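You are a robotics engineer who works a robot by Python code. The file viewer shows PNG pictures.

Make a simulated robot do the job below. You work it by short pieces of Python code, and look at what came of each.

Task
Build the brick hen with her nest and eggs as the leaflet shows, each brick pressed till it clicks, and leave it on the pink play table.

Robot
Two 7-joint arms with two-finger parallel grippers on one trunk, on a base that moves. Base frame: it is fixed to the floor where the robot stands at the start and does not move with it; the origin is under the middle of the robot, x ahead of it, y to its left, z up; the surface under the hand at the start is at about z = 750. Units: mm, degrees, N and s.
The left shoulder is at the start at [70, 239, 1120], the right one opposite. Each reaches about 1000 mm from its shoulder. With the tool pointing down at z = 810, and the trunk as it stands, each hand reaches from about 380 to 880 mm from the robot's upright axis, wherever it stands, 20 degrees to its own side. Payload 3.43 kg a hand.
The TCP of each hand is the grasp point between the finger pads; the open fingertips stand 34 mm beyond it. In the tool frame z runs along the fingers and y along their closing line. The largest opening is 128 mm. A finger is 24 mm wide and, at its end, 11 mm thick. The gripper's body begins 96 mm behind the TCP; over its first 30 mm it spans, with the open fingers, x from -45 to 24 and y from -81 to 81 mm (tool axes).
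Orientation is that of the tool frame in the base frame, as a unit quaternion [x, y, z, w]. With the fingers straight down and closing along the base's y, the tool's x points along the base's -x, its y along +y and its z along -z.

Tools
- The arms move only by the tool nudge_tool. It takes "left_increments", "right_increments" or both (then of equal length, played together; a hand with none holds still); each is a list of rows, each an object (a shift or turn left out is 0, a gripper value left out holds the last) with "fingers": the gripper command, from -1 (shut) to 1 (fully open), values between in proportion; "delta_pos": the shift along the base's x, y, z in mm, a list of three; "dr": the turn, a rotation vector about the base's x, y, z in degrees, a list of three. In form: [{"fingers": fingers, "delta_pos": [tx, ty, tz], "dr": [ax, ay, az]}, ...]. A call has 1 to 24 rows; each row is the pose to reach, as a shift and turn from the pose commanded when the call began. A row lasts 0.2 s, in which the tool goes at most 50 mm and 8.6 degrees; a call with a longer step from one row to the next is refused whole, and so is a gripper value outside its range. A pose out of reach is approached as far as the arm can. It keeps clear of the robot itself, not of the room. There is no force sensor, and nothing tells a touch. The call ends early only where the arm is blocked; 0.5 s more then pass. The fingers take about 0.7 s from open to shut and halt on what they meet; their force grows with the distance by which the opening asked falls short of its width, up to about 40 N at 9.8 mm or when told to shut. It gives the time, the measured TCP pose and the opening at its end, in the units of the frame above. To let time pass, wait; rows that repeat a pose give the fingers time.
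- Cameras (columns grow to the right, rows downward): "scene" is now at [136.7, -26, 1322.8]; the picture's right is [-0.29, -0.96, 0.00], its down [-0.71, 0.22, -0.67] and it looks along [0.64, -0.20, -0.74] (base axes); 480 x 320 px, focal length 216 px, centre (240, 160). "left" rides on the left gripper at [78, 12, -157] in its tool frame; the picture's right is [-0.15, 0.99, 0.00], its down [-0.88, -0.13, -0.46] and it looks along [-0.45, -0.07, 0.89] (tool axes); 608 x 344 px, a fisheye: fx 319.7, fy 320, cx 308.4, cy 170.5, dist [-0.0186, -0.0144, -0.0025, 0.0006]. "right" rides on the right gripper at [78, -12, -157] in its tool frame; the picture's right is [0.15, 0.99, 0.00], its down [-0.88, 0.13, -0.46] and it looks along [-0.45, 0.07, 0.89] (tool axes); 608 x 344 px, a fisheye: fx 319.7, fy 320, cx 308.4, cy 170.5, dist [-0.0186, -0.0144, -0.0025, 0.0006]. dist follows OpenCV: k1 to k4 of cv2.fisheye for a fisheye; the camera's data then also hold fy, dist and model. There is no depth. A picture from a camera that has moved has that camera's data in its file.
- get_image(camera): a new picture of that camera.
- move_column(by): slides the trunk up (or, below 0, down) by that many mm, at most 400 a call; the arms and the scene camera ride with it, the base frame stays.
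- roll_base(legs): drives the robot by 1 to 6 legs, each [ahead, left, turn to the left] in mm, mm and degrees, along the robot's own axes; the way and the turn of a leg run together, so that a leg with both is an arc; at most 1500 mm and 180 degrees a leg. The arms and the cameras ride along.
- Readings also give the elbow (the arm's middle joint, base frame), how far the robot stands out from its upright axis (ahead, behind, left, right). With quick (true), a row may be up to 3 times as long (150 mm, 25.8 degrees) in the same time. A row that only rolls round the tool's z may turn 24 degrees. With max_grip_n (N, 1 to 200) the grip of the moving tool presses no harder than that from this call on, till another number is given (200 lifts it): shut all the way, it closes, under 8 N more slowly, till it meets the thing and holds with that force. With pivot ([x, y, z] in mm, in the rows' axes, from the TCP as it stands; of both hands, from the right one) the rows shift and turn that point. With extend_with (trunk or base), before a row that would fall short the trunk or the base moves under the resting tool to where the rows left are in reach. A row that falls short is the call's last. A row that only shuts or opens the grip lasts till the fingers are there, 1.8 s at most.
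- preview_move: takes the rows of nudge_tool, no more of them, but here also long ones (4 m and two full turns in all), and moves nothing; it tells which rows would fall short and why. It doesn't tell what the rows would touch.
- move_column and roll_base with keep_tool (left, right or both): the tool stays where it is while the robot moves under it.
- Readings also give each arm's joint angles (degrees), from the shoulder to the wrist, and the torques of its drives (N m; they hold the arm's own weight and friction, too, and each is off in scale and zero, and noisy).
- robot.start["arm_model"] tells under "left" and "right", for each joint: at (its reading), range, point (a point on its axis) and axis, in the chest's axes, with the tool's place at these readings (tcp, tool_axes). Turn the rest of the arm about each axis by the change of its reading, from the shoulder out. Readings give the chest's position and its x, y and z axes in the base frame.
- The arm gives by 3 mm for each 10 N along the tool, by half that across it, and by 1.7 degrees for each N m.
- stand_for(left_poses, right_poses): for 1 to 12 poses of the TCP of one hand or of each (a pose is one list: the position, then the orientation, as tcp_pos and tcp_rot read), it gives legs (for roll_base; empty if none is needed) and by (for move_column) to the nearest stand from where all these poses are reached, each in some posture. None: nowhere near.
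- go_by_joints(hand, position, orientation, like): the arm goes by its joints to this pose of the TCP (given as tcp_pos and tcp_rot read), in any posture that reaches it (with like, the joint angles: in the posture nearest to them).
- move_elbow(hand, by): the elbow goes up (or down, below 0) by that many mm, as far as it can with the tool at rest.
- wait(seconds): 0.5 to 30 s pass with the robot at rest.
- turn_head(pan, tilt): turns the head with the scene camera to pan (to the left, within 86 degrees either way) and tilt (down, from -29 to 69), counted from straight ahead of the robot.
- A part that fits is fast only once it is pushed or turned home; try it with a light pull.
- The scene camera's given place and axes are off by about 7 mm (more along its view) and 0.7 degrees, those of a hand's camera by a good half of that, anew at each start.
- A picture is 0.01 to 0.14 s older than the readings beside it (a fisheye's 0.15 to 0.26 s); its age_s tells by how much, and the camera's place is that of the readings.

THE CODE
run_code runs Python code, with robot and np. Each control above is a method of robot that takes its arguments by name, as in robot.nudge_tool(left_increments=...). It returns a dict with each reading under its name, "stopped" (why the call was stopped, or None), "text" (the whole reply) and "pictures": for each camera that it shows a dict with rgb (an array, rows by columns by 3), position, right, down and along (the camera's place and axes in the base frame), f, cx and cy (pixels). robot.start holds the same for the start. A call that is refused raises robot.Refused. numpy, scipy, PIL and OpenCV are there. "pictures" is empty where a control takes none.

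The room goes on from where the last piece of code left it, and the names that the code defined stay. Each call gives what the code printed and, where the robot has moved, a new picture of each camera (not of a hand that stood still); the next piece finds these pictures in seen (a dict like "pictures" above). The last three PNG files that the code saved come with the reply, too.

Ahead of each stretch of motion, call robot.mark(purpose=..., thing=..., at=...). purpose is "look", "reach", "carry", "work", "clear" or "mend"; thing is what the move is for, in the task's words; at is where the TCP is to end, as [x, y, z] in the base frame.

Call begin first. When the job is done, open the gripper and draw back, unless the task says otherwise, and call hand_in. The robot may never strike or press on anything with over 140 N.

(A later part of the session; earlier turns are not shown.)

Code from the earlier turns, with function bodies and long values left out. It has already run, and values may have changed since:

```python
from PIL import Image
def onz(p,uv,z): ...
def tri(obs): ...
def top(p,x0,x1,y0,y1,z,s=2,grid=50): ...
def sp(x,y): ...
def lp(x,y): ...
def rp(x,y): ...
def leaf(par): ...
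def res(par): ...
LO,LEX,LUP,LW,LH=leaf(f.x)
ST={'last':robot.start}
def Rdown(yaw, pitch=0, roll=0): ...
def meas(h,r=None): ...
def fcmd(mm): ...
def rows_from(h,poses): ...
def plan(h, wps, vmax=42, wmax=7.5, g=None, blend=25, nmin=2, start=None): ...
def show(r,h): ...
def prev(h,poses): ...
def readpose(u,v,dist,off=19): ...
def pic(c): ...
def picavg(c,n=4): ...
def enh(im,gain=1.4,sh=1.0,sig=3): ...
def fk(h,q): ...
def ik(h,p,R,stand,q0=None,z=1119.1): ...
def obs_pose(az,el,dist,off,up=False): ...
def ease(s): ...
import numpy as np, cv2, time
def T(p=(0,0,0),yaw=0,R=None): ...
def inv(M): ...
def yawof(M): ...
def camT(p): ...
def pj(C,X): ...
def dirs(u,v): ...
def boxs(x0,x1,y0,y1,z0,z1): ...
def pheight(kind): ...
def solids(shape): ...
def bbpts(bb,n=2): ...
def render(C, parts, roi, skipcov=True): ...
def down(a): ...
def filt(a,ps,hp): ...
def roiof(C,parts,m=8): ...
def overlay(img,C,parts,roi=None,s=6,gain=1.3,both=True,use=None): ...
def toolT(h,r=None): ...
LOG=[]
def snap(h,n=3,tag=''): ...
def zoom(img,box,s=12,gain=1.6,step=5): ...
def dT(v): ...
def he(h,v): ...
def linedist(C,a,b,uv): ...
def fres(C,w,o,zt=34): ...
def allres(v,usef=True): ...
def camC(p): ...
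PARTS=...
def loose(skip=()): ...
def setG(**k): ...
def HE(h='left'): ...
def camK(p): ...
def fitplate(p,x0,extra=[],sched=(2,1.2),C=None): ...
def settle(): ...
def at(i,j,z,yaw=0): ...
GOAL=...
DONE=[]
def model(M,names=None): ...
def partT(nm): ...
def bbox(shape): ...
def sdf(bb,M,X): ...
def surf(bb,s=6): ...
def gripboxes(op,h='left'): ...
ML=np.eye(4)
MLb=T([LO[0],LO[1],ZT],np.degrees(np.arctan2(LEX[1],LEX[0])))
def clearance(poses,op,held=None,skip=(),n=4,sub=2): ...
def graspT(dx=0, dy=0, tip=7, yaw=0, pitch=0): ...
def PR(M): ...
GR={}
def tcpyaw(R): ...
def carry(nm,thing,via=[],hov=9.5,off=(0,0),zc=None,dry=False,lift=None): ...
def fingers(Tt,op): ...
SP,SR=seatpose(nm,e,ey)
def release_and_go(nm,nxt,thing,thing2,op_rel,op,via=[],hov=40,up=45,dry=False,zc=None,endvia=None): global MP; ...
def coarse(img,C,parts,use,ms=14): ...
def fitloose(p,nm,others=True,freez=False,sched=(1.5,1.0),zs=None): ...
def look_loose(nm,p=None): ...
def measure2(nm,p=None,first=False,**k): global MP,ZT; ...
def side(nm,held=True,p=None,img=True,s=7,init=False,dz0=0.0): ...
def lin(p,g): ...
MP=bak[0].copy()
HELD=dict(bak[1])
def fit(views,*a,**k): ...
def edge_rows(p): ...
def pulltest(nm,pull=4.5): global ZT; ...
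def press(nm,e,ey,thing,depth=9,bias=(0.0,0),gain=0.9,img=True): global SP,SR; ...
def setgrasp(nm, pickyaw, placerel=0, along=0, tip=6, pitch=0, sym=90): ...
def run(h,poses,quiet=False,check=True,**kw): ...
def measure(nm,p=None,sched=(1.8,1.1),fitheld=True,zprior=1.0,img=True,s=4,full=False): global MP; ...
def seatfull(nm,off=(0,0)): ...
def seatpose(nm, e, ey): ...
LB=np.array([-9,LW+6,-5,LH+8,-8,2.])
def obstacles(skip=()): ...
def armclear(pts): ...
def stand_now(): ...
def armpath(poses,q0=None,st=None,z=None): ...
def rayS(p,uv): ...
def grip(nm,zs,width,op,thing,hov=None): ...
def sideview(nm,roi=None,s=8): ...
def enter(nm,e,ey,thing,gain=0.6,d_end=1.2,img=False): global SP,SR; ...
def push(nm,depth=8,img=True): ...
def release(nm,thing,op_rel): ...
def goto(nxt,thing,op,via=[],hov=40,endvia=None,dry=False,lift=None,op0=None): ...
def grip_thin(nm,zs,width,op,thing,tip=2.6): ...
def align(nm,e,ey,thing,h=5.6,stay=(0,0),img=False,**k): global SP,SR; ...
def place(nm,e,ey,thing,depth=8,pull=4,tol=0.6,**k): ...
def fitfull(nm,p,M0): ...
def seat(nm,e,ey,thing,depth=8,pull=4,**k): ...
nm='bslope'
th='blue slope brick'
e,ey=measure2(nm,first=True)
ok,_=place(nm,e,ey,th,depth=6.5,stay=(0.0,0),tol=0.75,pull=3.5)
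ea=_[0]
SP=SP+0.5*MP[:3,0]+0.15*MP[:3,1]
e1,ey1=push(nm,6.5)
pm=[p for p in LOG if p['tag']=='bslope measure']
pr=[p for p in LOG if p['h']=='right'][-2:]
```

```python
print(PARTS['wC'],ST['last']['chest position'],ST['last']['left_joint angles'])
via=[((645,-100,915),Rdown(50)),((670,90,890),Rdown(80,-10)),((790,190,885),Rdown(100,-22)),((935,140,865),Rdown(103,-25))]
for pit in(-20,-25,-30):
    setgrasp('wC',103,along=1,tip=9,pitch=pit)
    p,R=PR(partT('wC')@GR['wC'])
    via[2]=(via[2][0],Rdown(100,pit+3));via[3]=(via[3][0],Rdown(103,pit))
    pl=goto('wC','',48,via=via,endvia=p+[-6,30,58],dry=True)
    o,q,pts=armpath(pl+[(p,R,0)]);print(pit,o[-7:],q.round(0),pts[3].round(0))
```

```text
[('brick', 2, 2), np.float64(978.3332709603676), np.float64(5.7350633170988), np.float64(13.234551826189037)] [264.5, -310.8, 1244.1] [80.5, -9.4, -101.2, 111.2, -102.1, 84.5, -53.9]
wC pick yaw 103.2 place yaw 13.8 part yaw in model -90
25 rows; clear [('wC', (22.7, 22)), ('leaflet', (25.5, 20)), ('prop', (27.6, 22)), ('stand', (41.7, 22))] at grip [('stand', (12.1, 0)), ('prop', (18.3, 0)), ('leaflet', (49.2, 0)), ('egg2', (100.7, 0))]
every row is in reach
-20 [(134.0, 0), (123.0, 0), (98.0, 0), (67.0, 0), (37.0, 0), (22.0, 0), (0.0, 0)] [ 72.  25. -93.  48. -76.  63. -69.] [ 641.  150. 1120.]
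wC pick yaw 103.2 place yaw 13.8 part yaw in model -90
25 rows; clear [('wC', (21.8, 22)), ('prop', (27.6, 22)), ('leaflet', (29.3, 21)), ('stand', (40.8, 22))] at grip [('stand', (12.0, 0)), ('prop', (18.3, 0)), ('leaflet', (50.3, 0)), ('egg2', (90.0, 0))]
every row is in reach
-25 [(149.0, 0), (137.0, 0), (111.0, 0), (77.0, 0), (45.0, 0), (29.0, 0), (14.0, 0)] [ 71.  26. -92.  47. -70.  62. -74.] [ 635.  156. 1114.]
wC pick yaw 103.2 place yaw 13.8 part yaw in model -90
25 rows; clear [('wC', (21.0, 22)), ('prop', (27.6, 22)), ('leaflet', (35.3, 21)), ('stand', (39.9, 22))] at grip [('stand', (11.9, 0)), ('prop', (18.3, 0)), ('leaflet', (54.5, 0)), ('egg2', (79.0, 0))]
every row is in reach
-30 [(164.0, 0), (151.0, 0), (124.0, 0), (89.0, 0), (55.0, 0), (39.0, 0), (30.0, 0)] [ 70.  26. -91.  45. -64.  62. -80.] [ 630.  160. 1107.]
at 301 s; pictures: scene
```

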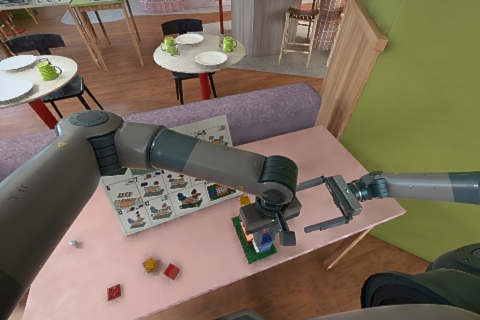

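```python
import inspect
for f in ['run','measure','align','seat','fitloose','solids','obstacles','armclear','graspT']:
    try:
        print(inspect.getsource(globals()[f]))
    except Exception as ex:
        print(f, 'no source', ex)
print(PARTS); print(DONE); print({k:(np.round(v[:3,3],1),round(yawof(v))) for k,v in GOAL.items()})
```

```text
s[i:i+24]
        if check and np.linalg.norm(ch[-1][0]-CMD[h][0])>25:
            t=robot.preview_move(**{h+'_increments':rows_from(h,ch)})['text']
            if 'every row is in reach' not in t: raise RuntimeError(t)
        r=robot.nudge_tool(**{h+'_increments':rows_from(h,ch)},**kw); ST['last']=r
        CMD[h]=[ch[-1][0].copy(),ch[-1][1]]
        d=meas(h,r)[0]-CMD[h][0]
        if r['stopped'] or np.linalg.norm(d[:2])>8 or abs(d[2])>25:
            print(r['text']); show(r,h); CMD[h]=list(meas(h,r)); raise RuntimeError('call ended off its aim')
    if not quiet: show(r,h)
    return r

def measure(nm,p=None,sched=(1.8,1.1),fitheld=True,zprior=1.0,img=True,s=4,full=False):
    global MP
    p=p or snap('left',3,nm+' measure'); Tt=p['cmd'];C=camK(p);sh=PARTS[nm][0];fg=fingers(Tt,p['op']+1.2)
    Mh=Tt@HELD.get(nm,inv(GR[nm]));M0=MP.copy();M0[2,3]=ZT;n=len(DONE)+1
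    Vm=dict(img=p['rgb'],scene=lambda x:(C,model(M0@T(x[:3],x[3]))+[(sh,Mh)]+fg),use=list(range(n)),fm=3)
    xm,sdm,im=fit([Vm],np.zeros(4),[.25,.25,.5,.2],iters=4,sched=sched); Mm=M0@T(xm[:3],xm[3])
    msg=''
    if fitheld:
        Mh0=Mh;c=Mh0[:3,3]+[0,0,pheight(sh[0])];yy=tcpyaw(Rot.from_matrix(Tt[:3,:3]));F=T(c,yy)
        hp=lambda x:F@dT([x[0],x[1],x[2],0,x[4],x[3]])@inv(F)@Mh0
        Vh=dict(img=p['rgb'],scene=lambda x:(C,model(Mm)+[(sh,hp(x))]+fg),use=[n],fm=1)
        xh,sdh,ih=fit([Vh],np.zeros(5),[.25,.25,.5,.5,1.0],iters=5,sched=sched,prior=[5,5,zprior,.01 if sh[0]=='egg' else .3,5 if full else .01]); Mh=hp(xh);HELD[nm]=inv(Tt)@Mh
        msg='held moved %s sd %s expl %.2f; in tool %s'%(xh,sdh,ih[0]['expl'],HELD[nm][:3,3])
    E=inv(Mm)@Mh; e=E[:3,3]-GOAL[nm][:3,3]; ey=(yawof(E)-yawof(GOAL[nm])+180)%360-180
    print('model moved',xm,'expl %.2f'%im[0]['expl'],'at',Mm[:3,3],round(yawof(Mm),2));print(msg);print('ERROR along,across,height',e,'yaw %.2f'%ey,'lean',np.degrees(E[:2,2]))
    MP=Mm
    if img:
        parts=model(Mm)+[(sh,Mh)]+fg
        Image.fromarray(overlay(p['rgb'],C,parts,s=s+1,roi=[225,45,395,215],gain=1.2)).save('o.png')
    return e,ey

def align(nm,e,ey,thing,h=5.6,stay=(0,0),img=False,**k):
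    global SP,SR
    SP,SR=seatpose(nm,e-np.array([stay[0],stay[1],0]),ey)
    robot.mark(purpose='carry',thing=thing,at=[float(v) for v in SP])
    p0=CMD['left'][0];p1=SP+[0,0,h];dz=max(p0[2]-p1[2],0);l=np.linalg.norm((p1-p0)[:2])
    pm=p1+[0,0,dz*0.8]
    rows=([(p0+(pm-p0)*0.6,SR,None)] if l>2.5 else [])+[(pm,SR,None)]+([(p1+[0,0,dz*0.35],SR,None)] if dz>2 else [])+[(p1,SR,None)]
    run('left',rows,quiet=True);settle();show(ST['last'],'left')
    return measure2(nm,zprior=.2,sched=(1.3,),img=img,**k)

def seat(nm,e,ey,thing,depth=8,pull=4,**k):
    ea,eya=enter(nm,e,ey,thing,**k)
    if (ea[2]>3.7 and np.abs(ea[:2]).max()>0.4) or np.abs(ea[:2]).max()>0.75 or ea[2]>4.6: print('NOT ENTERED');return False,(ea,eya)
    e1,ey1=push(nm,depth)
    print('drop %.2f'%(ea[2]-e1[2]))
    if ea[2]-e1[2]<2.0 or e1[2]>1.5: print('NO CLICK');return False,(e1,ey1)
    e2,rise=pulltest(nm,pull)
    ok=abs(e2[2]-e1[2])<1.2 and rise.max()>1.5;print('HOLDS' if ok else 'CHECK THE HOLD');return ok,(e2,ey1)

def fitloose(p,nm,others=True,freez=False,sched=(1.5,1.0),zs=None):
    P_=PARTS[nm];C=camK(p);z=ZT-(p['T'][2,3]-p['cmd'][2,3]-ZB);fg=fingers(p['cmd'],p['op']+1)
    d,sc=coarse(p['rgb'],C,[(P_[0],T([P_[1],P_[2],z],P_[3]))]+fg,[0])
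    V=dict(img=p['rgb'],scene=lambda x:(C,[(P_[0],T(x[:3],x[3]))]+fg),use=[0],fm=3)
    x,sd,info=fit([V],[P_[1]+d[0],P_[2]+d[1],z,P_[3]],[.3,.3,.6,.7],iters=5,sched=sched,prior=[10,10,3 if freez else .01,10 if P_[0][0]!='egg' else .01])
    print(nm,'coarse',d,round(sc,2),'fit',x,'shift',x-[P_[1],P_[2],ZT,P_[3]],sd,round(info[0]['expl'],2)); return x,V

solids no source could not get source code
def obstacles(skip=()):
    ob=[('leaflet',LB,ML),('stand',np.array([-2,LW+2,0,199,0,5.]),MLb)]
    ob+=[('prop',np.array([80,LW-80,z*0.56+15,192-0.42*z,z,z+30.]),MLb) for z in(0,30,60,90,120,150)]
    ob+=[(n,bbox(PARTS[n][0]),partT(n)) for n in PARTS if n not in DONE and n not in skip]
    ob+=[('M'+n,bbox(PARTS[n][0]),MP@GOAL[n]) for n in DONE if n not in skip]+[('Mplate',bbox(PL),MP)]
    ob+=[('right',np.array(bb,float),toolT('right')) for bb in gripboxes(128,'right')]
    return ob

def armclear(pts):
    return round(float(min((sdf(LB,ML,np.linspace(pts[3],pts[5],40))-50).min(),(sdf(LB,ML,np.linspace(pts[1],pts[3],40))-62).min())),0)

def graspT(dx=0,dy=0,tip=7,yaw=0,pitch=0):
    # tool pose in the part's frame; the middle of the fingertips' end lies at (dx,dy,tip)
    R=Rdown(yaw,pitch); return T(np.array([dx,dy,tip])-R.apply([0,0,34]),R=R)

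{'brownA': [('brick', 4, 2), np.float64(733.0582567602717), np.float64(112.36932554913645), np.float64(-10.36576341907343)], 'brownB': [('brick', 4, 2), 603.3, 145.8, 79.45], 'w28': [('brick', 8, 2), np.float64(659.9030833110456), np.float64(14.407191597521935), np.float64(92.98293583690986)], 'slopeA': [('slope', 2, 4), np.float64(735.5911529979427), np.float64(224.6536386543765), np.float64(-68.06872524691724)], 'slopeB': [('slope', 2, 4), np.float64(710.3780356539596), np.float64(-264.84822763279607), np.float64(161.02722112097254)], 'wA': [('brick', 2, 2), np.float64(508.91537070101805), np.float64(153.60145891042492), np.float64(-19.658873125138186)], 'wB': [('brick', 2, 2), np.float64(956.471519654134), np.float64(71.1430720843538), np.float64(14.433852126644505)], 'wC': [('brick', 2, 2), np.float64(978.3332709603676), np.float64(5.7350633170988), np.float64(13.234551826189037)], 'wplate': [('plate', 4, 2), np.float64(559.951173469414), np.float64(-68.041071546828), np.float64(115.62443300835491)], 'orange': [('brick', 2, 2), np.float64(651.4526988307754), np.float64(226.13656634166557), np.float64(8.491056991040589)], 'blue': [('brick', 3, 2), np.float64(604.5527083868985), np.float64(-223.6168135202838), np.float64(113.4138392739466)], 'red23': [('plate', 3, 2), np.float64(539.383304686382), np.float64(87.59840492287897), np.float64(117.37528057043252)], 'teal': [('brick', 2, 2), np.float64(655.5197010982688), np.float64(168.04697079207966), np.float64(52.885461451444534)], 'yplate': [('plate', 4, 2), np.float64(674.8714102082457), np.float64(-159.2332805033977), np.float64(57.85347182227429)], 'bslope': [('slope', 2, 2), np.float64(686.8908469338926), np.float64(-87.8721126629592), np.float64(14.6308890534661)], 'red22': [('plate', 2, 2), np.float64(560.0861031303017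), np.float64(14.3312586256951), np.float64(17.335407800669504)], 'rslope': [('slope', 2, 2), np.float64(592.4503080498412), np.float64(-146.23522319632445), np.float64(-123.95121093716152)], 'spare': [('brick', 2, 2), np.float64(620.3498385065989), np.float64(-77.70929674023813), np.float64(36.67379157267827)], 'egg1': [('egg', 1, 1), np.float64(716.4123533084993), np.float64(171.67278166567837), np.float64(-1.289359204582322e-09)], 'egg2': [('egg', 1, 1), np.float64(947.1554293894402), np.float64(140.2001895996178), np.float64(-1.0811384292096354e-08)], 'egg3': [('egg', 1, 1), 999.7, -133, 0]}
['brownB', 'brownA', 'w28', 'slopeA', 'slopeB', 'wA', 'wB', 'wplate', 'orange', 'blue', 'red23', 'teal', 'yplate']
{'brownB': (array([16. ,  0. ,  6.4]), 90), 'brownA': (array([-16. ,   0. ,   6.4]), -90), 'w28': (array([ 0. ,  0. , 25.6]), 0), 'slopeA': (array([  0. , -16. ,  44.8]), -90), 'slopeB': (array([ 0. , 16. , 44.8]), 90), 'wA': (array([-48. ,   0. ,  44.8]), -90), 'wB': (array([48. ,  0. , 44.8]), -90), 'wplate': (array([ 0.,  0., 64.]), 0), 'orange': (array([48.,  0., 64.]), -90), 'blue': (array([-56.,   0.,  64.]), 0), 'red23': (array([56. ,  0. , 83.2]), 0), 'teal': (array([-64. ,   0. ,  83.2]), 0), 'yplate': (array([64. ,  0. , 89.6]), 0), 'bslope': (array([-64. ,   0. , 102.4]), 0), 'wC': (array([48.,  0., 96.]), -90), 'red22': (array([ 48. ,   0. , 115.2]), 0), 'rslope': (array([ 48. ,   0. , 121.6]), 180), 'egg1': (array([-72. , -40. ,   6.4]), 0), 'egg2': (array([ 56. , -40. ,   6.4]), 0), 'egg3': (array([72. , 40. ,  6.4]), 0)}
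at 301 s; pictures: none, as the robot has not moved
```

```python
release('bslope','blue slope brick',44)
setgrasp('wC',103,along=1,tip=9.5,pitch=-30)
pit=-30
via=[((645,-100,915),Rdown(50)),((670,90,890),Rdown(80,-10)),((790,190,885),Rdown(100,pit+3)),((935,140,865),Rdown(103,pit))]
p,R=PR(partT('wC')@GR['wC'])
pl=goto('wC','white 2x2 brick',60,via=via,endvia=p+[-6,30,58],dry=True)
print(armpath(pl)[0]); print(p)
```

```text
wC pick yaw 103.2 place yaw 13.8 part yaw in model -90
25 rows; clear [('Mbslope', (23.3, 0)), ('wC', (24.3, 22)), ('prop', (24.4, 22)), ('leaflet', (35.1, 21))] at grip [('stand', (6.1, 0)), ('prop', (12.3, 0)), ('leaflet', (54.4, 0)), ('egg2', (79.5, 0))]
every row is in reach
[(181.0, 0), (184.0, 0), (177.0, 0), (173.0, 0), (175.0, 0), (190.0, 0), (213.0, 0), (223.0, 0), (227.0, 0), (213.0, 0), (192.0, 0), (174.0, 0), (167.0, 0), (165.0, 0), (166.0, 0), (176.0, 0), (196.0, 0), (199.0, 0), (181.0, 0), (164.0, 0), (151.0, 0), (124.0, 0), (89.0, 0), (55.0, 0), (39.0, 0)]
[974.21  23.26 786.64]
at 302 s; pictures: scene, left
```

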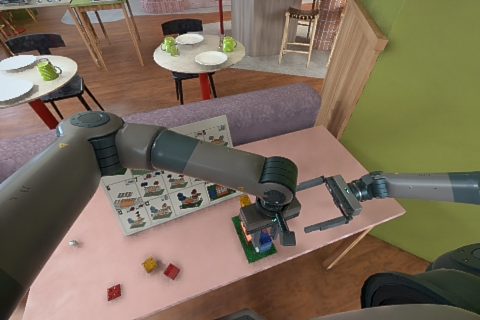

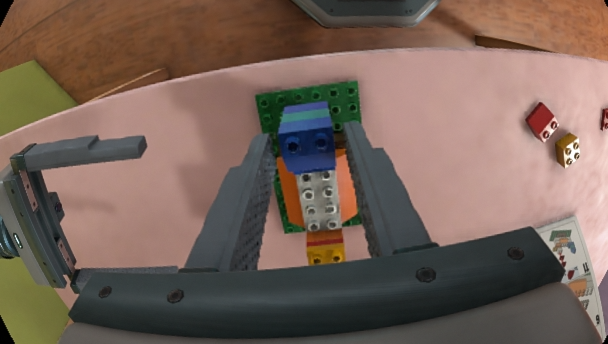

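```python
for n in ['wB','wA','orange','wC']:
    G=GR[n]; z=G[:3,2]; print(n,'tip',np.round(G[:3,3]+34*z,1),'lean',np.degrees(np.arccos(-z[2])).round(1), 'held',np.round(HELD[n][:3,3],1) if n in HELD else None, 'want',np.round(inv(G)[:3,3],1))
for pit in(-25,-27,-30):
  for al in(1,-3):
    setgrasp('wC',103,along=al,tip=9.5,pitch=pit)
    p,R=PR(partT('wC')@GR['wC'])
    print(pit,al,clearance([(p,R,0)],48,skip=('wC',)))
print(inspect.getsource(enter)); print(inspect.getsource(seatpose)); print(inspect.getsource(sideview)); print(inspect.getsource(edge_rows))
```

```text
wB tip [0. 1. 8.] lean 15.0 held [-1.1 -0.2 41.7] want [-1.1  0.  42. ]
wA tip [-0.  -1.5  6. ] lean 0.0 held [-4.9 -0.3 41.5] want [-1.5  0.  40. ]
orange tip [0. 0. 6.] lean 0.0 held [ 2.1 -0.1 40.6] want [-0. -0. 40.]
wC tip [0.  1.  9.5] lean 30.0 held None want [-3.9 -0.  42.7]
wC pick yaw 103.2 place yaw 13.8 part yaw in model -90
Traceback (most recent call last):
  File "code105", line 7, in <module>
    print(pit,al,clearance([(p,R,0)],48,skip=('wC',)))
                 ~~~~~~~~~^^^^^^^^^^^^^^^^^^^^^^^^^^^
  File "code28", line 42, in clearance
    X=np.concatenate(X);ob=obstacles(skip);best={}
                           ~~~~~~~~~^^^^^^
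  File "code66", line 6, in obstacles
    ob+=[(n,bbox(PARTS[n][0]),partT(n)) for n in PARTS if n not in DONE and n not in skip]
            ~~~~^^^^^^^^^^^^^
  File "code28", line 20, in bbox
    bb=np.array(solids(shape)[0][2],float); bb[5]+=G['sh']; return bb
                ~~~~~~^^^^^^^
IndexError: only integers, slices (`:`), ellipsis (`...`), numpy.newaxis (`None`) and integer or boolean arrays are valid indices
at 302 s; pictures: none, as the robot has not moved
```

```python
G=dict(pitch=16.0,gap=0.15,H=19.2,HP=6.4,HB=6.4,sr=4.7,sh=4.5,hr=3.1,lip=5.8,er=7.8)
for pit in(-25,-27,-30):
  for al in(1,-3):
    setgrasp('wC',103,along=al,tip=9.5,pitch=pit)
    p,R=PR(partT('wC')@GR['wC'])
    print(pit,al,clearance([(p,R,0)],48,skip=('wC',)))
```

```text
wC pick yaw 103.2 place yaw 13.8 part yaw in model -90
-25 1 [('stand', (12.1, 0)), ('prop', (18.3, 0)), ('leaflet', (50.3, 0)), ('egg2', (90.4, 0))]
wC pick yaw 103.2 place yaw 13.8 part yaw in model -90
-25 -3 [('stand', (11.9, 0)), ('prop', (18.1, 0)), ('leaflet', (50.2, 0)), ('egg2', (91.9, 0))]
wC pick yaw 103.2 place yaw 13.8 part yaw in model -90
-27 1 [('stand', (12.0, 0)), ('prop', (18.3, 0)), ('leaflet', (50.9, 0)), ('egg2', (86.1, 0))]
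wC pick yaw 103.2 place yaw 13.8 part yaw in model -90
-27 -3 [('stand', (11.9, 0)), ('prop', (18.1, 0)), ('leaflet', (50.4, 0)), ('egg2', (87.5, 0))]
wC pick yaw 103.2 place yaw 13.8 part yaw in model -90
-30 1 [('stand', (12.0, 0)), ('prop', (18.3, 0)), ('leaflet', (54.4, 0)), ('egg2', (79.5, 0))]
wC pick yaw 103.2 place yaw 13.8 part yaw in model -90
-30 -3 [('stand', (11.8, 0)), ('prop', (18.2, 0)), ('leaflet', (53.3, 0)), ('egg2', (80.8, 0))]
at 302 s; pictures: none, as the robot has not moved
```

```python
pit=-28
setgrasp('wC',103,along=-2,tip=9.5,pitch=pit)
via=[((645,-100,915),Rdown(50)),((670,90,890),Rdown(80,-10)),((790,190,885),Rdown(100,pit+3)),((935,140,865),Rdown(103,pit))]
p,R=PR(partT('wC')@GR['wC'])
pl=goto('wC','white 2x2 brick',48,via=via,endvia=p+[-6,30,58],dry=True)
ap=armpath(pl+[(p,R,0)])[0];print(ap[-5:])
if min(a for a,b in ap)>15:
    goto('wC','white 2x2 brick',48,via=via,endvia=p+[-6,30,58]);nm='wC';th='white 2x2 brick'
    zs=look_loose('wC')
```

```text
wC pick yaw 103.2 place yaw 13.8 part yaw in model -90
25 rows; clear [('wC', (21.8, 22)), ('Mbslope', (24.0, 0)), ('prop', (26.8, 22)), ('leaflet', (32.5, 21))] at grip [('stand', (11.9, 0)), ('prop', (18.2, 0)), ('leaflet', (51.1, 0)), ('egg2', (84.9, 0))]
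every row is in reach
[(117.0, 0), (82.0, 0), (49.0, 0), (33.0, 0), (21.0, 0)]
25 rows; clear [('wC', (21.8, 22)), ('Mbslope', (24.0, 0)), ('prop', (26.8, 22)), ('leaflet', (32.5, 21))] at grip [('stand', (11.9, 0)), ('prop', (18.2, 0)), ('leaflet', (51.1, 0)), ('egg2', (84.9, 0))]
left t 308.0 pos [976.   20.8 829.9] err [0.86 1.47 2.68] rot err [-0.13  0.35 -0.02] open 48.3 stopped None
left t 308.5 pos [975.6  20.4 829.6] err [0.46 1.07 2.38] rot err [-0.13  0.35 -0.02] open 48.3 stopped None
wC coarse [ 0.96 -2.08] 0.79 fit [979.34   3.79 746.33  13.73] shift [ 1.01 -1.95 -1.37  0.5 ] [0.07 0.08 0.55 0.23] 0.77
table here in command frame 746.7 (reading says 746.7 ) pose [979.32   3.81  13.73]
at 309 s; pictures: scene, left, o.png
```

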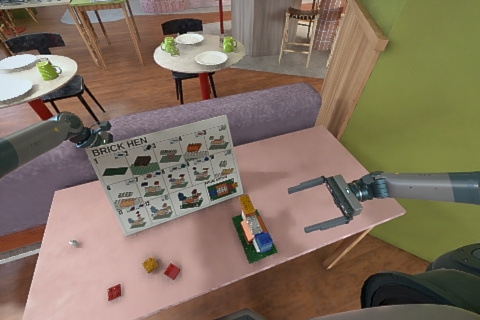

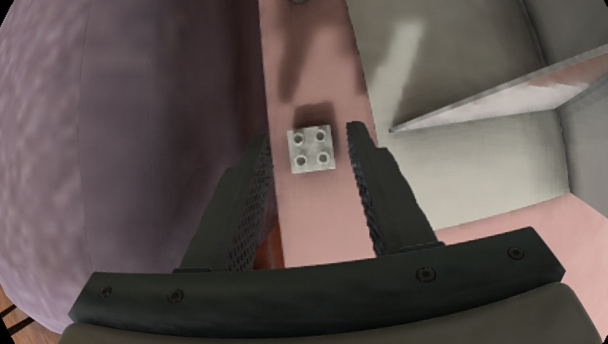

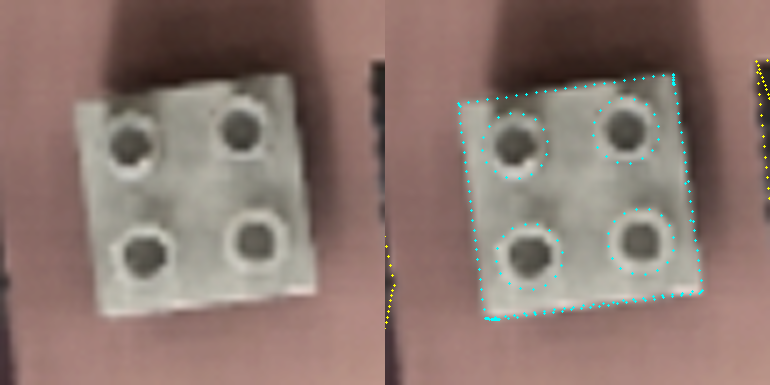

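```python
q=LOG[-1];C=camK(q)
print(pj(C,np.array([[999.7,-133,747+10.],[1005,-100,757],[1010,-80,757]])))
Image.fromarray(cv2.resize(q['rgb'][0:40,260:350],None,fx=9,fy=9,interpolation=cv2.INTER_CUBIC)).save('a.png')
r=grip('wC',zs,32,48,th);settle();show(ST['last'],'left')
```

```text
[[304.68  -9.43]
 [293.7   22.27]
 [284.51  43.28]]
clock: 310.6
left_tcp_pos: [996.6, 47.7, 806.4]
left_tcp_rot: [0.765, -0.613, 0.194, 0.02]
left_opening: 20.2
left_joint angles: [75.4, 31.2, -98.1, 60.1, -81.8, 50.0, -62.4]
left_joint torques: [26.14, 2.32, 5.3, 2.46, -0.57, -0.28, 0.23]
left_elbow: [620.9, 194.2, 1141.9]
right_tcp_pos: [707.9, -567.9, 840.8]
right_tcp_rot: [0.527, 0.573, 0.425, -0.461]
right_opening: 127.7
right_joint angles: [31.5, 75.2, -77.9, 95.5, -9.3, 58.0, -132.7]
right_joint torques: [8.4, 16.92, 5.49, 3.16, 0.76, 1.24, -0.17]
right_elbow: [510.7, -918.7, 1128.7]
left joints allow a turn about the tool's z of: [100.0, -260.0]
trunk travel left (down, up): [-725.0, 215.0]
robot x, y, heading: [260.7, -309.2, 9.6]
stands out: [827.0, 299.0, 510.0, 715.0]
chest position: [262.5, -307.3, 1244.4]
chest axes: [[0.9862, 0.1653, -0.0032], [-0.1653, 0.9862, 0.0004], [0.0032, 0.0001, 1.0]]
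head pan, tilt: [-17.1, 47.5]
stopped in row 6 (left hand): the arm was blocked; the commanded pose is now the measured one
left t 310.6 pos [996.6  47.7 806.4] err [20.59 30.33 20.2 ] rot err [11.43 -9.44  1.8 ] open 20.2 stopped stopped in row 6 (left hand): the arm was blocked; the commanded pose is now the measured one
Traceback (most recent call last):
  File "code110", line 4, in <module>
    r=grip('wC',zs,32,48,th);settle();show(ST['last'],'left')
  File "code69", line 10, in grip
    return run('left',pl)
  File "code56", line 13, in run
    print(r['text']); show(r,h); CMD[h]=list(meas(h,r)); raise RuntimeError('call ended off its aim')
                                                         ^^^^^^^^^^^^^^^^^^^^^^^^^^^^^^^^^^^^^^^^^^^^
RuntimeError: call ended off its aim
at 311 s; pictures: scene, left, a.png
```

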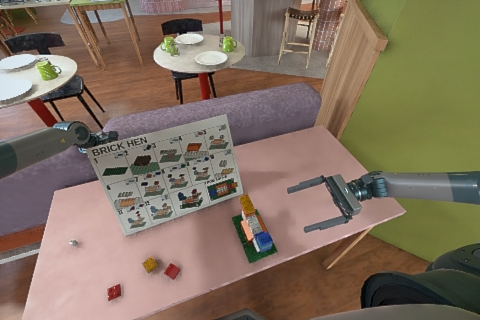

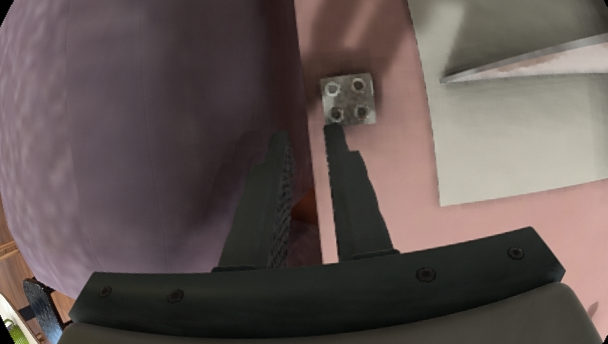

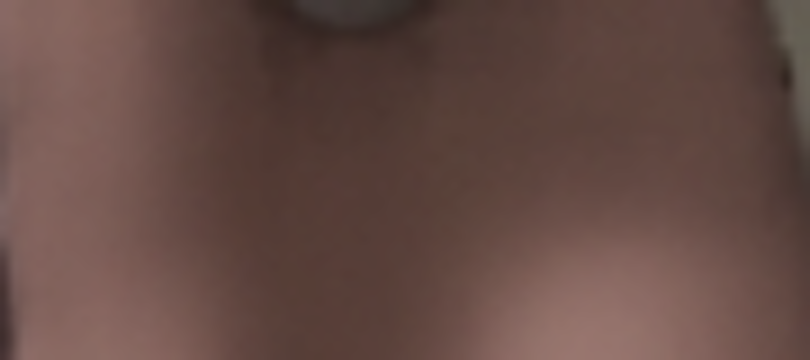

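```python
S1=robot.get_image(camera='scene')['pictures']['scene'];Rr=robot.get_image(camera='right')['pictures']['right']
Image.fromarray(cv2.resize(Rr['rgb'],None,fx=2,fy=2,interpolation=cv2.INTER_CUBIC)).save('a.png')
Image.fromarray(cv2.resize(S1['rgb'][90:250,0:260],None,fx=4,fy=4,interpolation=cv2.INTER_CUBIC)).save('b.png')
for j in robot.start['arm_model']['left']['joints'] if 'joints' in robot.start['arm_model']['left'] else []: print(j)
print(robot.start['arm_model']['left'].keys())
print(ML,LB,LW,MLb)
print(gripboxes(48))
print(ST['last']['text'])
```

```text
dict_keys(['at', 'range', 'point', 'axis', 'slides', 'tcp', 'tool_axes'])
[[  0.27   0.47  -0.84 721.57]
 [ -0.96   0.13  -0.23  13.07]
 [  0.     0.87   0.49 754.74]
 [  0.     0.     0.     1.  ]] [ -9.   422.59  -5.   307.77  -8.     2.  ] 416.59183554098485 [[  0.27   0.96   0.   721.57]
 [ -0.96   0.27  -0.    13.07]
 [ -0.     0.     1.   747.7 ]
 [  0.     0.     0.     1.  ]]
[(-12, 12, 24.0, 35.0, -15, 34), (-12, 12, -35.0, -24.0, -15, 34), (-13, 13, 24.0, 41.0, -96, -15), (-13, 13, -41.0, -24.0, -96, -15), (-45, 24, -81, 81, -140, -96), (-42, 42, -42, 42, -280, -140), (30, 102, -10, 34, -205, -145)]
clock: 310.6
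left_tcp_pos: [996.6, 47.7, 806.4]
left_tcp_rot: [0.765, -0.613, 0.194, 0.02]
left_opening: 20.2
left_joint angles: [75.4, 31.2, -98.1, 60.1, -81.8, 50.0, -62.4]
left_joint torques: [26.14, 2.32, 5.3, 2.46, -0.57, -0.28, 0.23]
left_elbow: [620.9, 194.2, 1141.9]
right_tcp_pos: [707.9, -567.9, 840.8]
right_tcp_rot: [0.527, 0.573, 0.425, -0.461]
right_opening: 127.7
right_joint angles: [31.5, 75.2, -77.9, 95.5, -9.3, 58.0, -132.7]
right_joint torques: [8.4, 16.92, 5.49, 3.16, 0.76, 1.24, -0.17]
right_elbow: [510.7, -918.7, 1128.7]
left joints allow a turn about the tool's z of: [100.0, -260.0]
trunk travel left (down, up): [-725.0, 215.0]
robot x, y, heading: [260.7, -309.2, 9.6]
stands out: [827.0, 299.0, 510.0, 715.0]
chest position: [262.5, -307.3, 1244.4]
chest axes: [[0.9862, 0.1653, -0.0032], [-0.1653, 0.9862, 0.0004], [0.0032, 0.0001, 1.0]]
head pan, tilt: [-17.1, 47.5]
stopped in row 6 (left hand): the arm was blocked; the commanded pose is now the measured one
at 311 s; pictures: a.png, b.png
```

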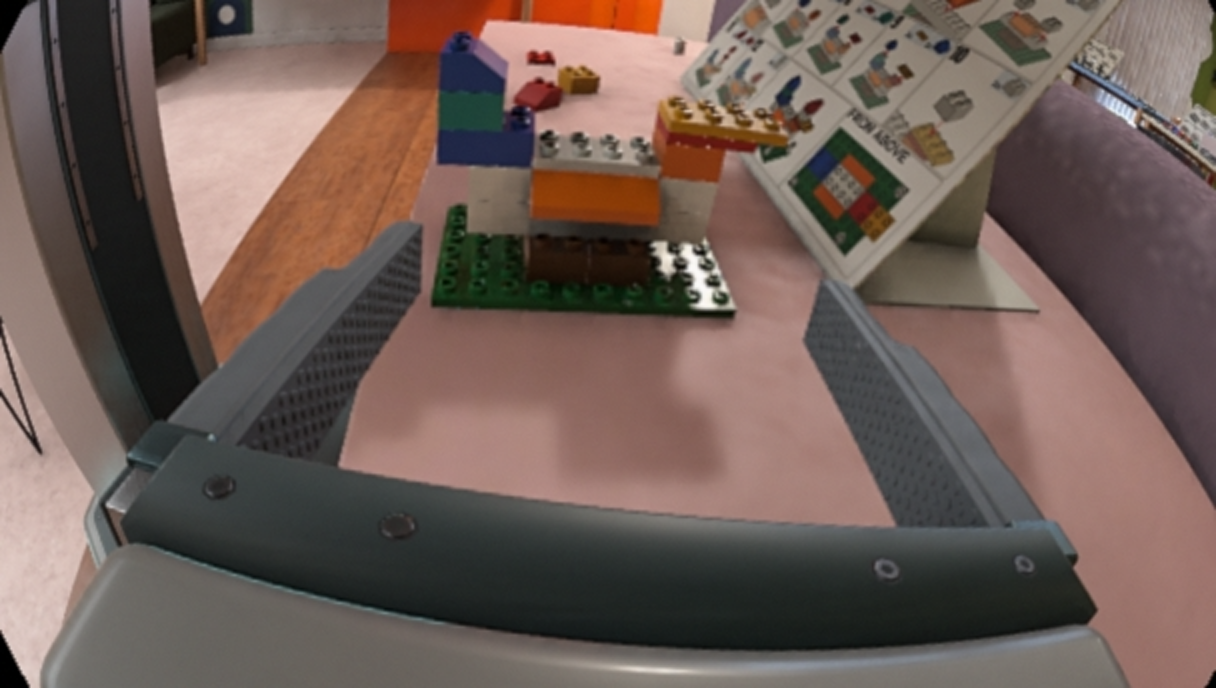

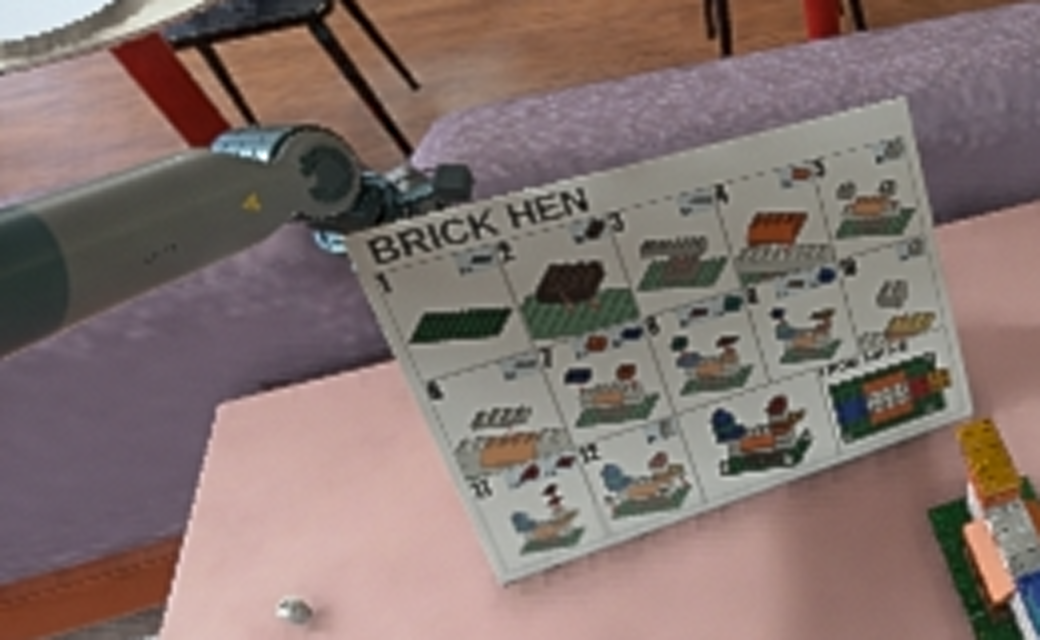

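```python
print([ (i,l['tag'],np.round(l['T'][:3,3])) for i,l in enumerate(LOG) if l['h']=='left' and l['T'][0,3]>800])
def pjs(p,X):
    d=np.asarray(X,float)-p['position'];x=d@p['right'];y=d@p['down'];z=d@p['along'];return np.c_[p['cx']+p['f']*x/z,p['cy']+p['f']*y/z]
Xc=(np.array([[0,0,0,1],[LW,0,0,1],[LW,302,0,1],[0,302,0,1]])@ML.T)[:,:3];print(Xc,pjs(S1,Xc))
qn=snap('left',2,'blocked')
Image.fromarray(cv2.resize(np.clip(qn['rgb']*1.5,0,255).astype(np.uint8),None,fx=2,fy=2,interpolation=cv2.INTER_CUBIC)).save('a.png')
Image.fromarray(cv2.resize(np.clip(LOG[-2]['rgb']*1.5,0,255).astype(np.uint8),None,fx=2,fy=2,interpolation=cv2.INTER_CUBIC)).save('b.png')
Image.fromarray(cv2.resize(S1['rgb'],None,fx=3,fy=3,interpolation=cv2.INTER_CUBIC)).save('c.png')
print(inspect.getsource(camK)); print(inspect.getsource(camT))
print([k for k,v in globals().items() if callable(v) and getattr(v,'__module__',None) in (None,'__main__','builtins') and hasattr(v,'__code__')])
```

```text
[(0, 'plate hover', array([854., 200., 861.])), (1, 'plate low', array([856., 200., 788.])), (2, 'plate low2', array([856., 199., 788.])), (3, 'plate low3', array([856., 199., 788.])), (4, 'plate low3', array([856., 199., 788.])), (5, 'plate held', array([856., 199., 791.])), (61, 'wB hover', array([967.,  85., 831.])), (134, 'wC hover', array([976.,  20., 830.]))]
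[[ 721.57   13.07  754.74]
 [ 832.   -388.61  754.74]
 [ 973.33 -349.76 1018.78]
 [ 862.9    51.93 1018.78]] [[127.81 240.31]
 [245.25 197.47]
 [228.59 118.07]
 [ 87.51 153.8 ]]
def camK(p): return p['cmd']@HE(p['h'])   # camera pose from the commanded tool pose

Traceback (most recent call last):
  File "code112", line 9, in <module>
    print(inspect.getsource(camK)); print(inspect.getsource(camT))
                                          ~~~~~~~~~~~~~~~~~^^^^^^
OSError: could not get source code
at 311 s; pictures: a.png, b.png, c.png
```

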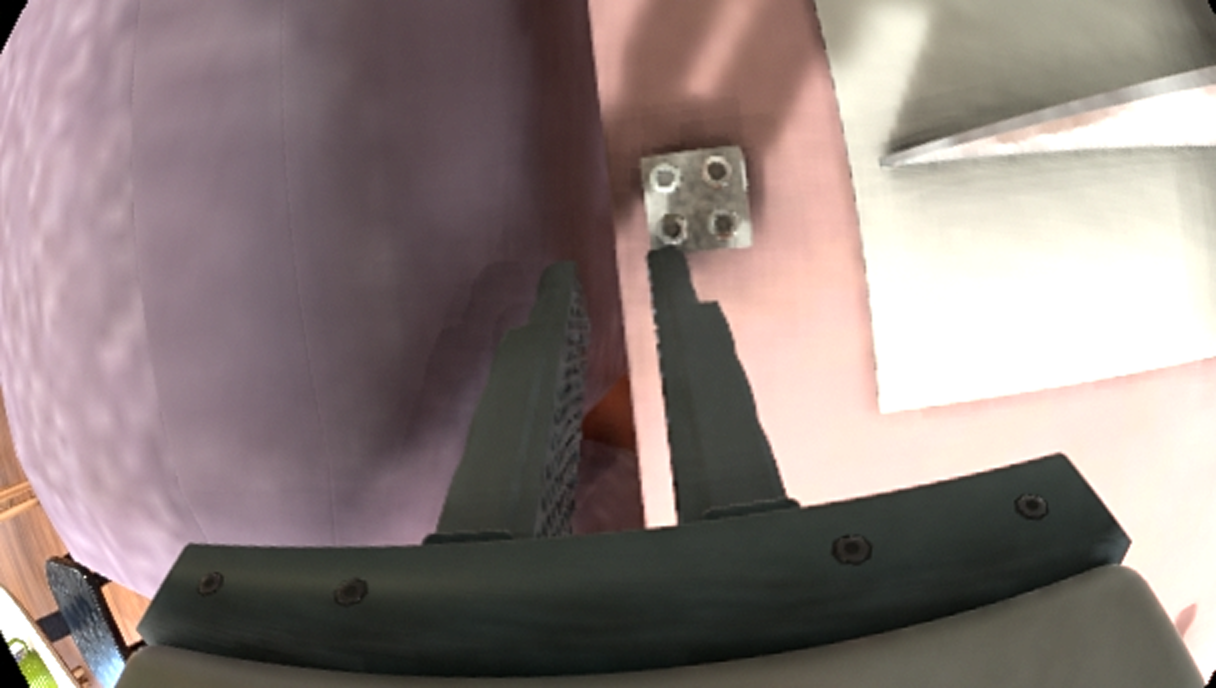

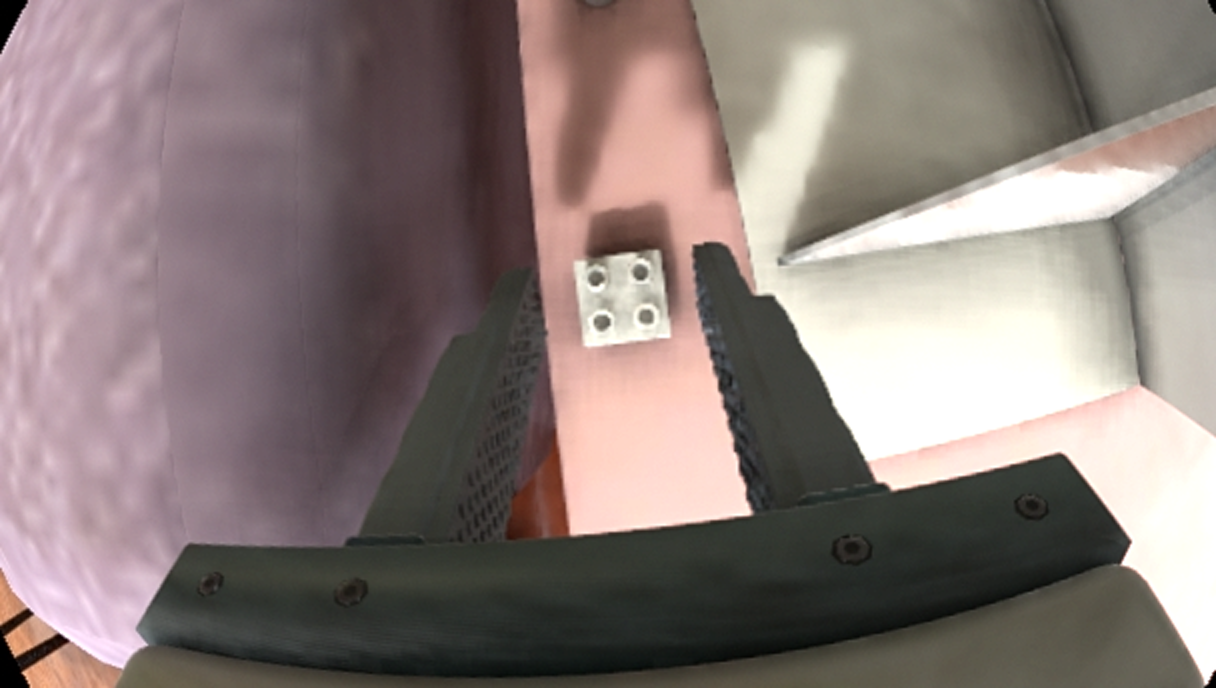

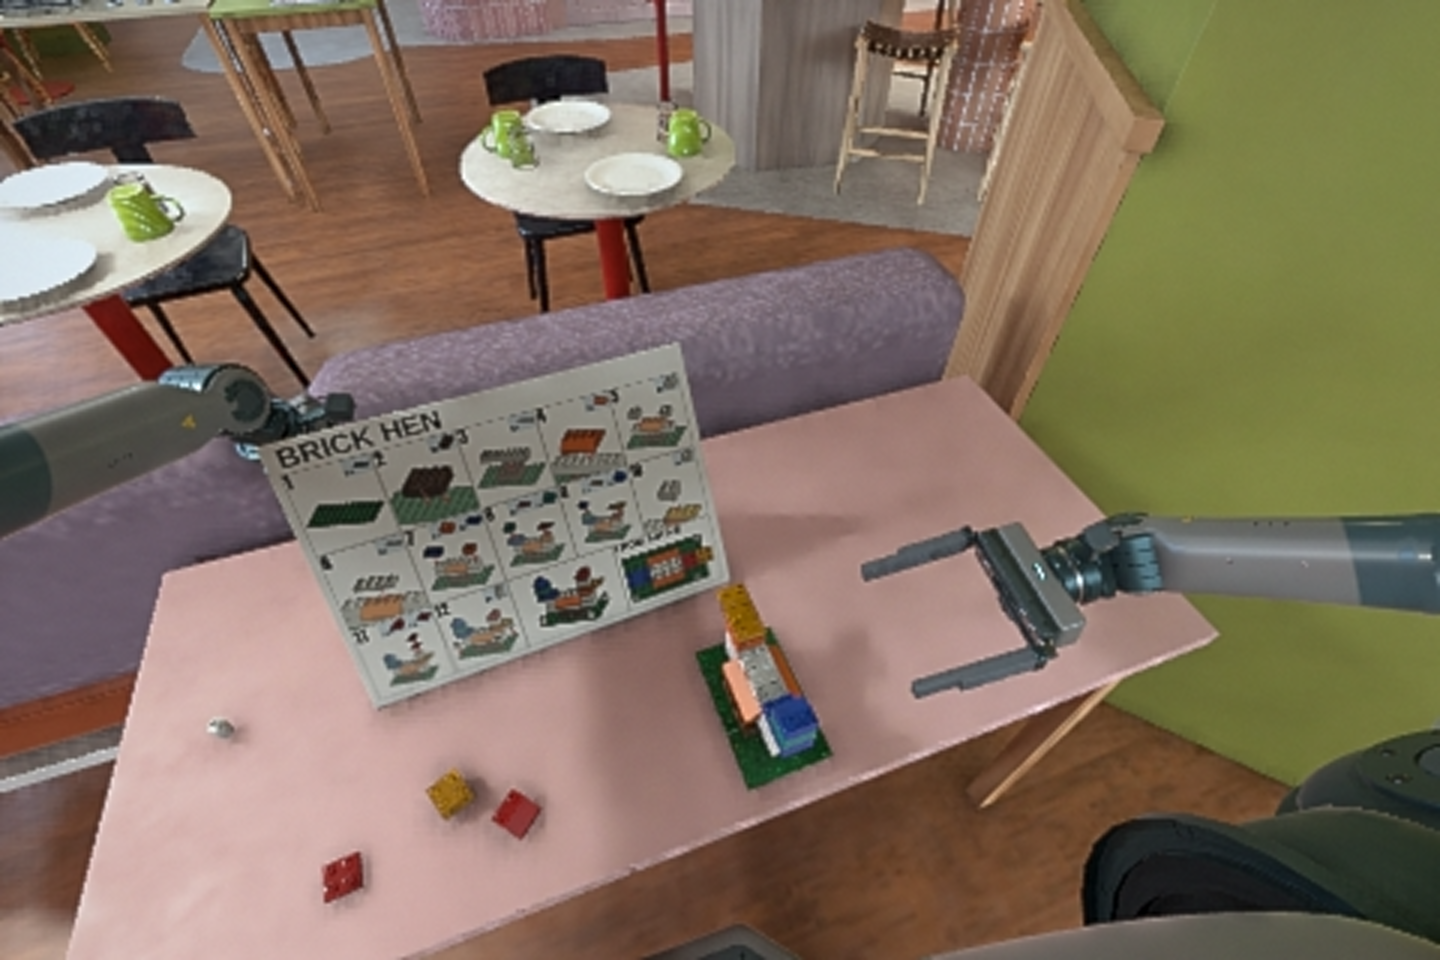

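```python
def unpj(uv):
    uv=np.array(uv,float).reshape(-1,1,2);K=np.array([[319.7,0,308.4],[0,320,170.5],[0,0,1]]);D=np.array([-0.0186,-0.0144,-0.0025,0.0006])
    a=(uv[:,0]-[308.4,170.5])/[319.7,320];rd=np.linalg.norm(a,axis=1);t=rd.copy()
    for _ in range(20): t=rd/(1+D[0]*t**2+D[1]*t**4+D[2]*t**6+D[3]*t**8)
    return np.c_[a/rd[:,None]*np.sin(t)[:,None],np.cos(t)]
Ch=camT(LOG[134]);Cb=camT(qn);Cw=camT(LOG[61])
print(Ch[:3,3],Cb[:3,3],Cw[:3,3])
def onplane(C,uv,z): d=unpj(uv)@C[:3,:3].T;return C[:3,3]+d*((z-C[2,3])/d[:,2])[:,None]
print('table edge',onplane(Ch,np.array([[518,10],[535,260],[568,520]])/2,749),onplane(Cb,np.array([[588,10],[612,230],[643,510]])/2,749))
from scipy import ndimage as ni
def enh(p):
    g=p['rgb'].astype(np.float32).mean(2);h=g-cv2.GaussianBlur(g,(0,0),2.0);return np.clip(128+h*25,0,255).astype(np.uint8)
Image.fromarray(cv2.resize(np.concatenate([enh(qn)[:,:320],enh(LOG[134])[:,:320]],1),None,fx=2,fy=2)).save('a.png')
Image.fromarray(cv2.resize(np.clip(LOG[61]['rgb']*1.5,0,255).astype(np.uint8),None,fx=2,fy=2,interpolation=cv2.INTER_CUBIC)).save('b.png')
```

```text
[ 963.7   25.2 1004.2] [954.7  15.5 975.2] [ 963.6   48.6 1002.2]
table edge [[1040.37 -121.43  749.  ]
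 [1017.     -5.54  749.  ]
 [ 993.05   99.54  749.  ]] [[1033.31  -62.04  749.  ]
 [1014.12   21.89  749.  ]
 [ 989.35  127.81  749.  ]]
at 311 s; pictures: a.png, b.png
```

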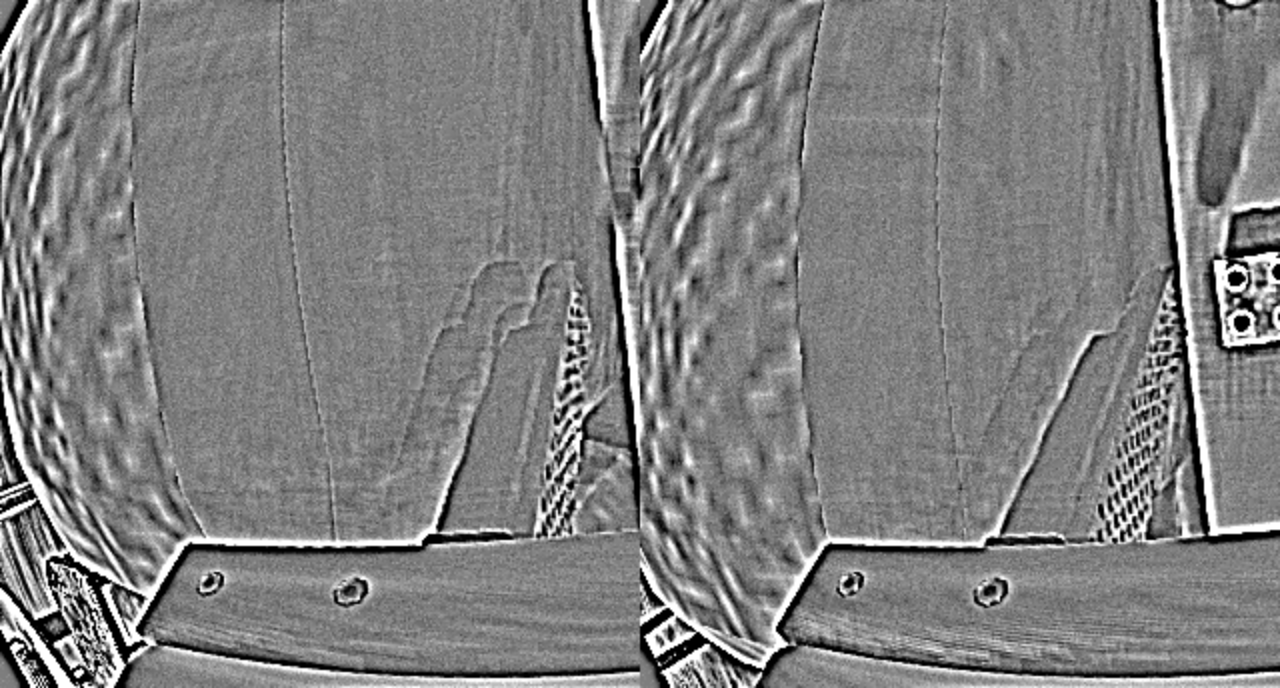

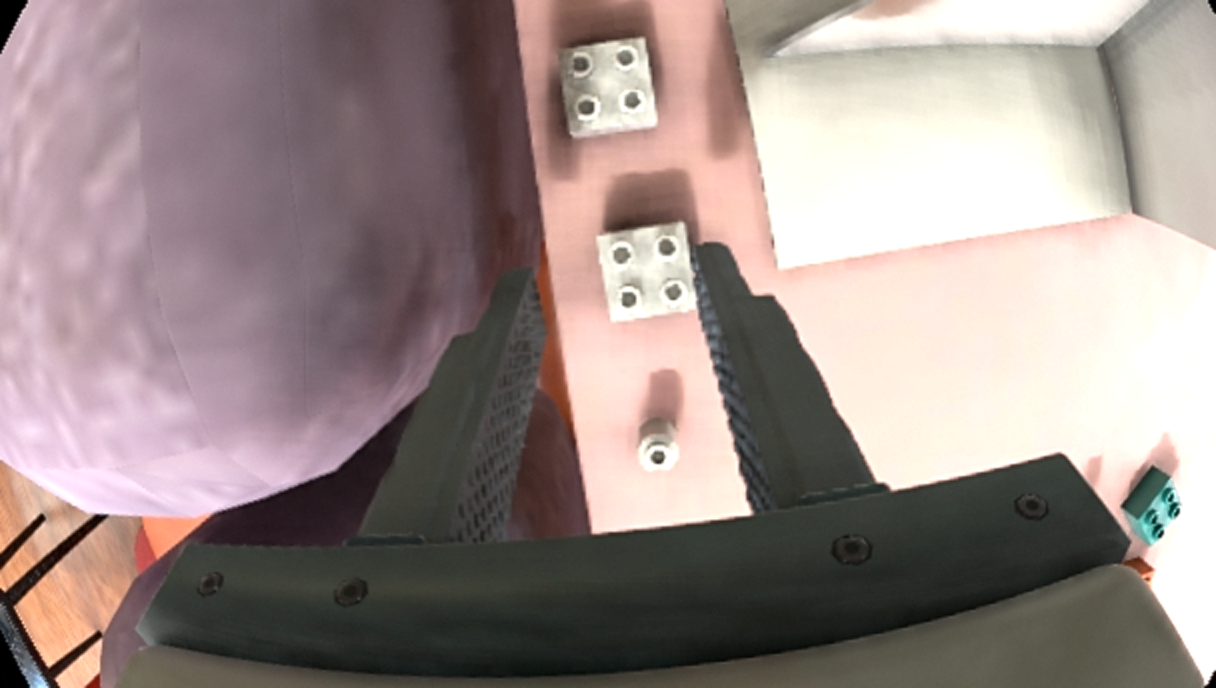

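```python
from scipy.optimize import least_squares
obs={'s1':[(Cb,[(135,20),(131,120),(135,240),(152,380),(175,480)]),(Ch,[(182,20),(163,120),(157,240),(163,380),(175,480)]),(Cw,[(141,20),(143,120),(148,220)])],
     's2':[(Cb,[(282,20),(282,120),(290,240),(313,380),(329,480)]),(Ch,[(303,20),(297,120),(297,240),(307,380),(318,480)]),(Cw,[(275,40),(285,140),(295,240)])]}
U=lambda a:np.array([np.cos(np.radians(a)),np.sin(np.radians(a)),0])
for k,ob in obs.items():
    def res(x):
        P0=U(x[2])*x[0]+[0,0,x[1]];dr=U(x[2]+90)+[0,0,x[3]];out=[]
        for C,pts in ob:
            n=np.cross(P0-C[:3,3],dr);n/=np.linalg.norm(n);out+=list((unpj(np.array(pts)/2-0.25)@C[:3,:3].T)@n*320)
        return out
    r_=least_squares(res,[1060,870,13,0]);print(k,r_.x,np.round(r_.fun,1))
print('table rear edge u',np.array([[1040.37,-121.43,749],[993.05,99.54,749]])@U(12.1),'wC u',np.array([979.3,3.8,0])@U(12.1))
print('left cam u',[round(C[:3,3]@U(12.1),1) for C in(Ch,Cb,Cw)])
```

```text
s1 [1050.48  902.74    9.52   -0.04] [ 0.7 -0.5 -0.7  0.2  0.3 -0.8  1.2  0.5  0.   0.5  0.  -1.4  0. ]
s2 [1029.75  876.1     9.29   -0.07] [ 0.   0.2  0.4 -1.3  1.   0.2 -0.5 -1.  -1.6 -0.7  1.9  0.1  1.2]
table rear edge u [991.8  991.85] wC u 958.3396742967376
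left cam u [np.float64(947.6), np.float64(936.7), np.float64(952.4)]
at 311 s; pictures: none, as the robot has not moved
```

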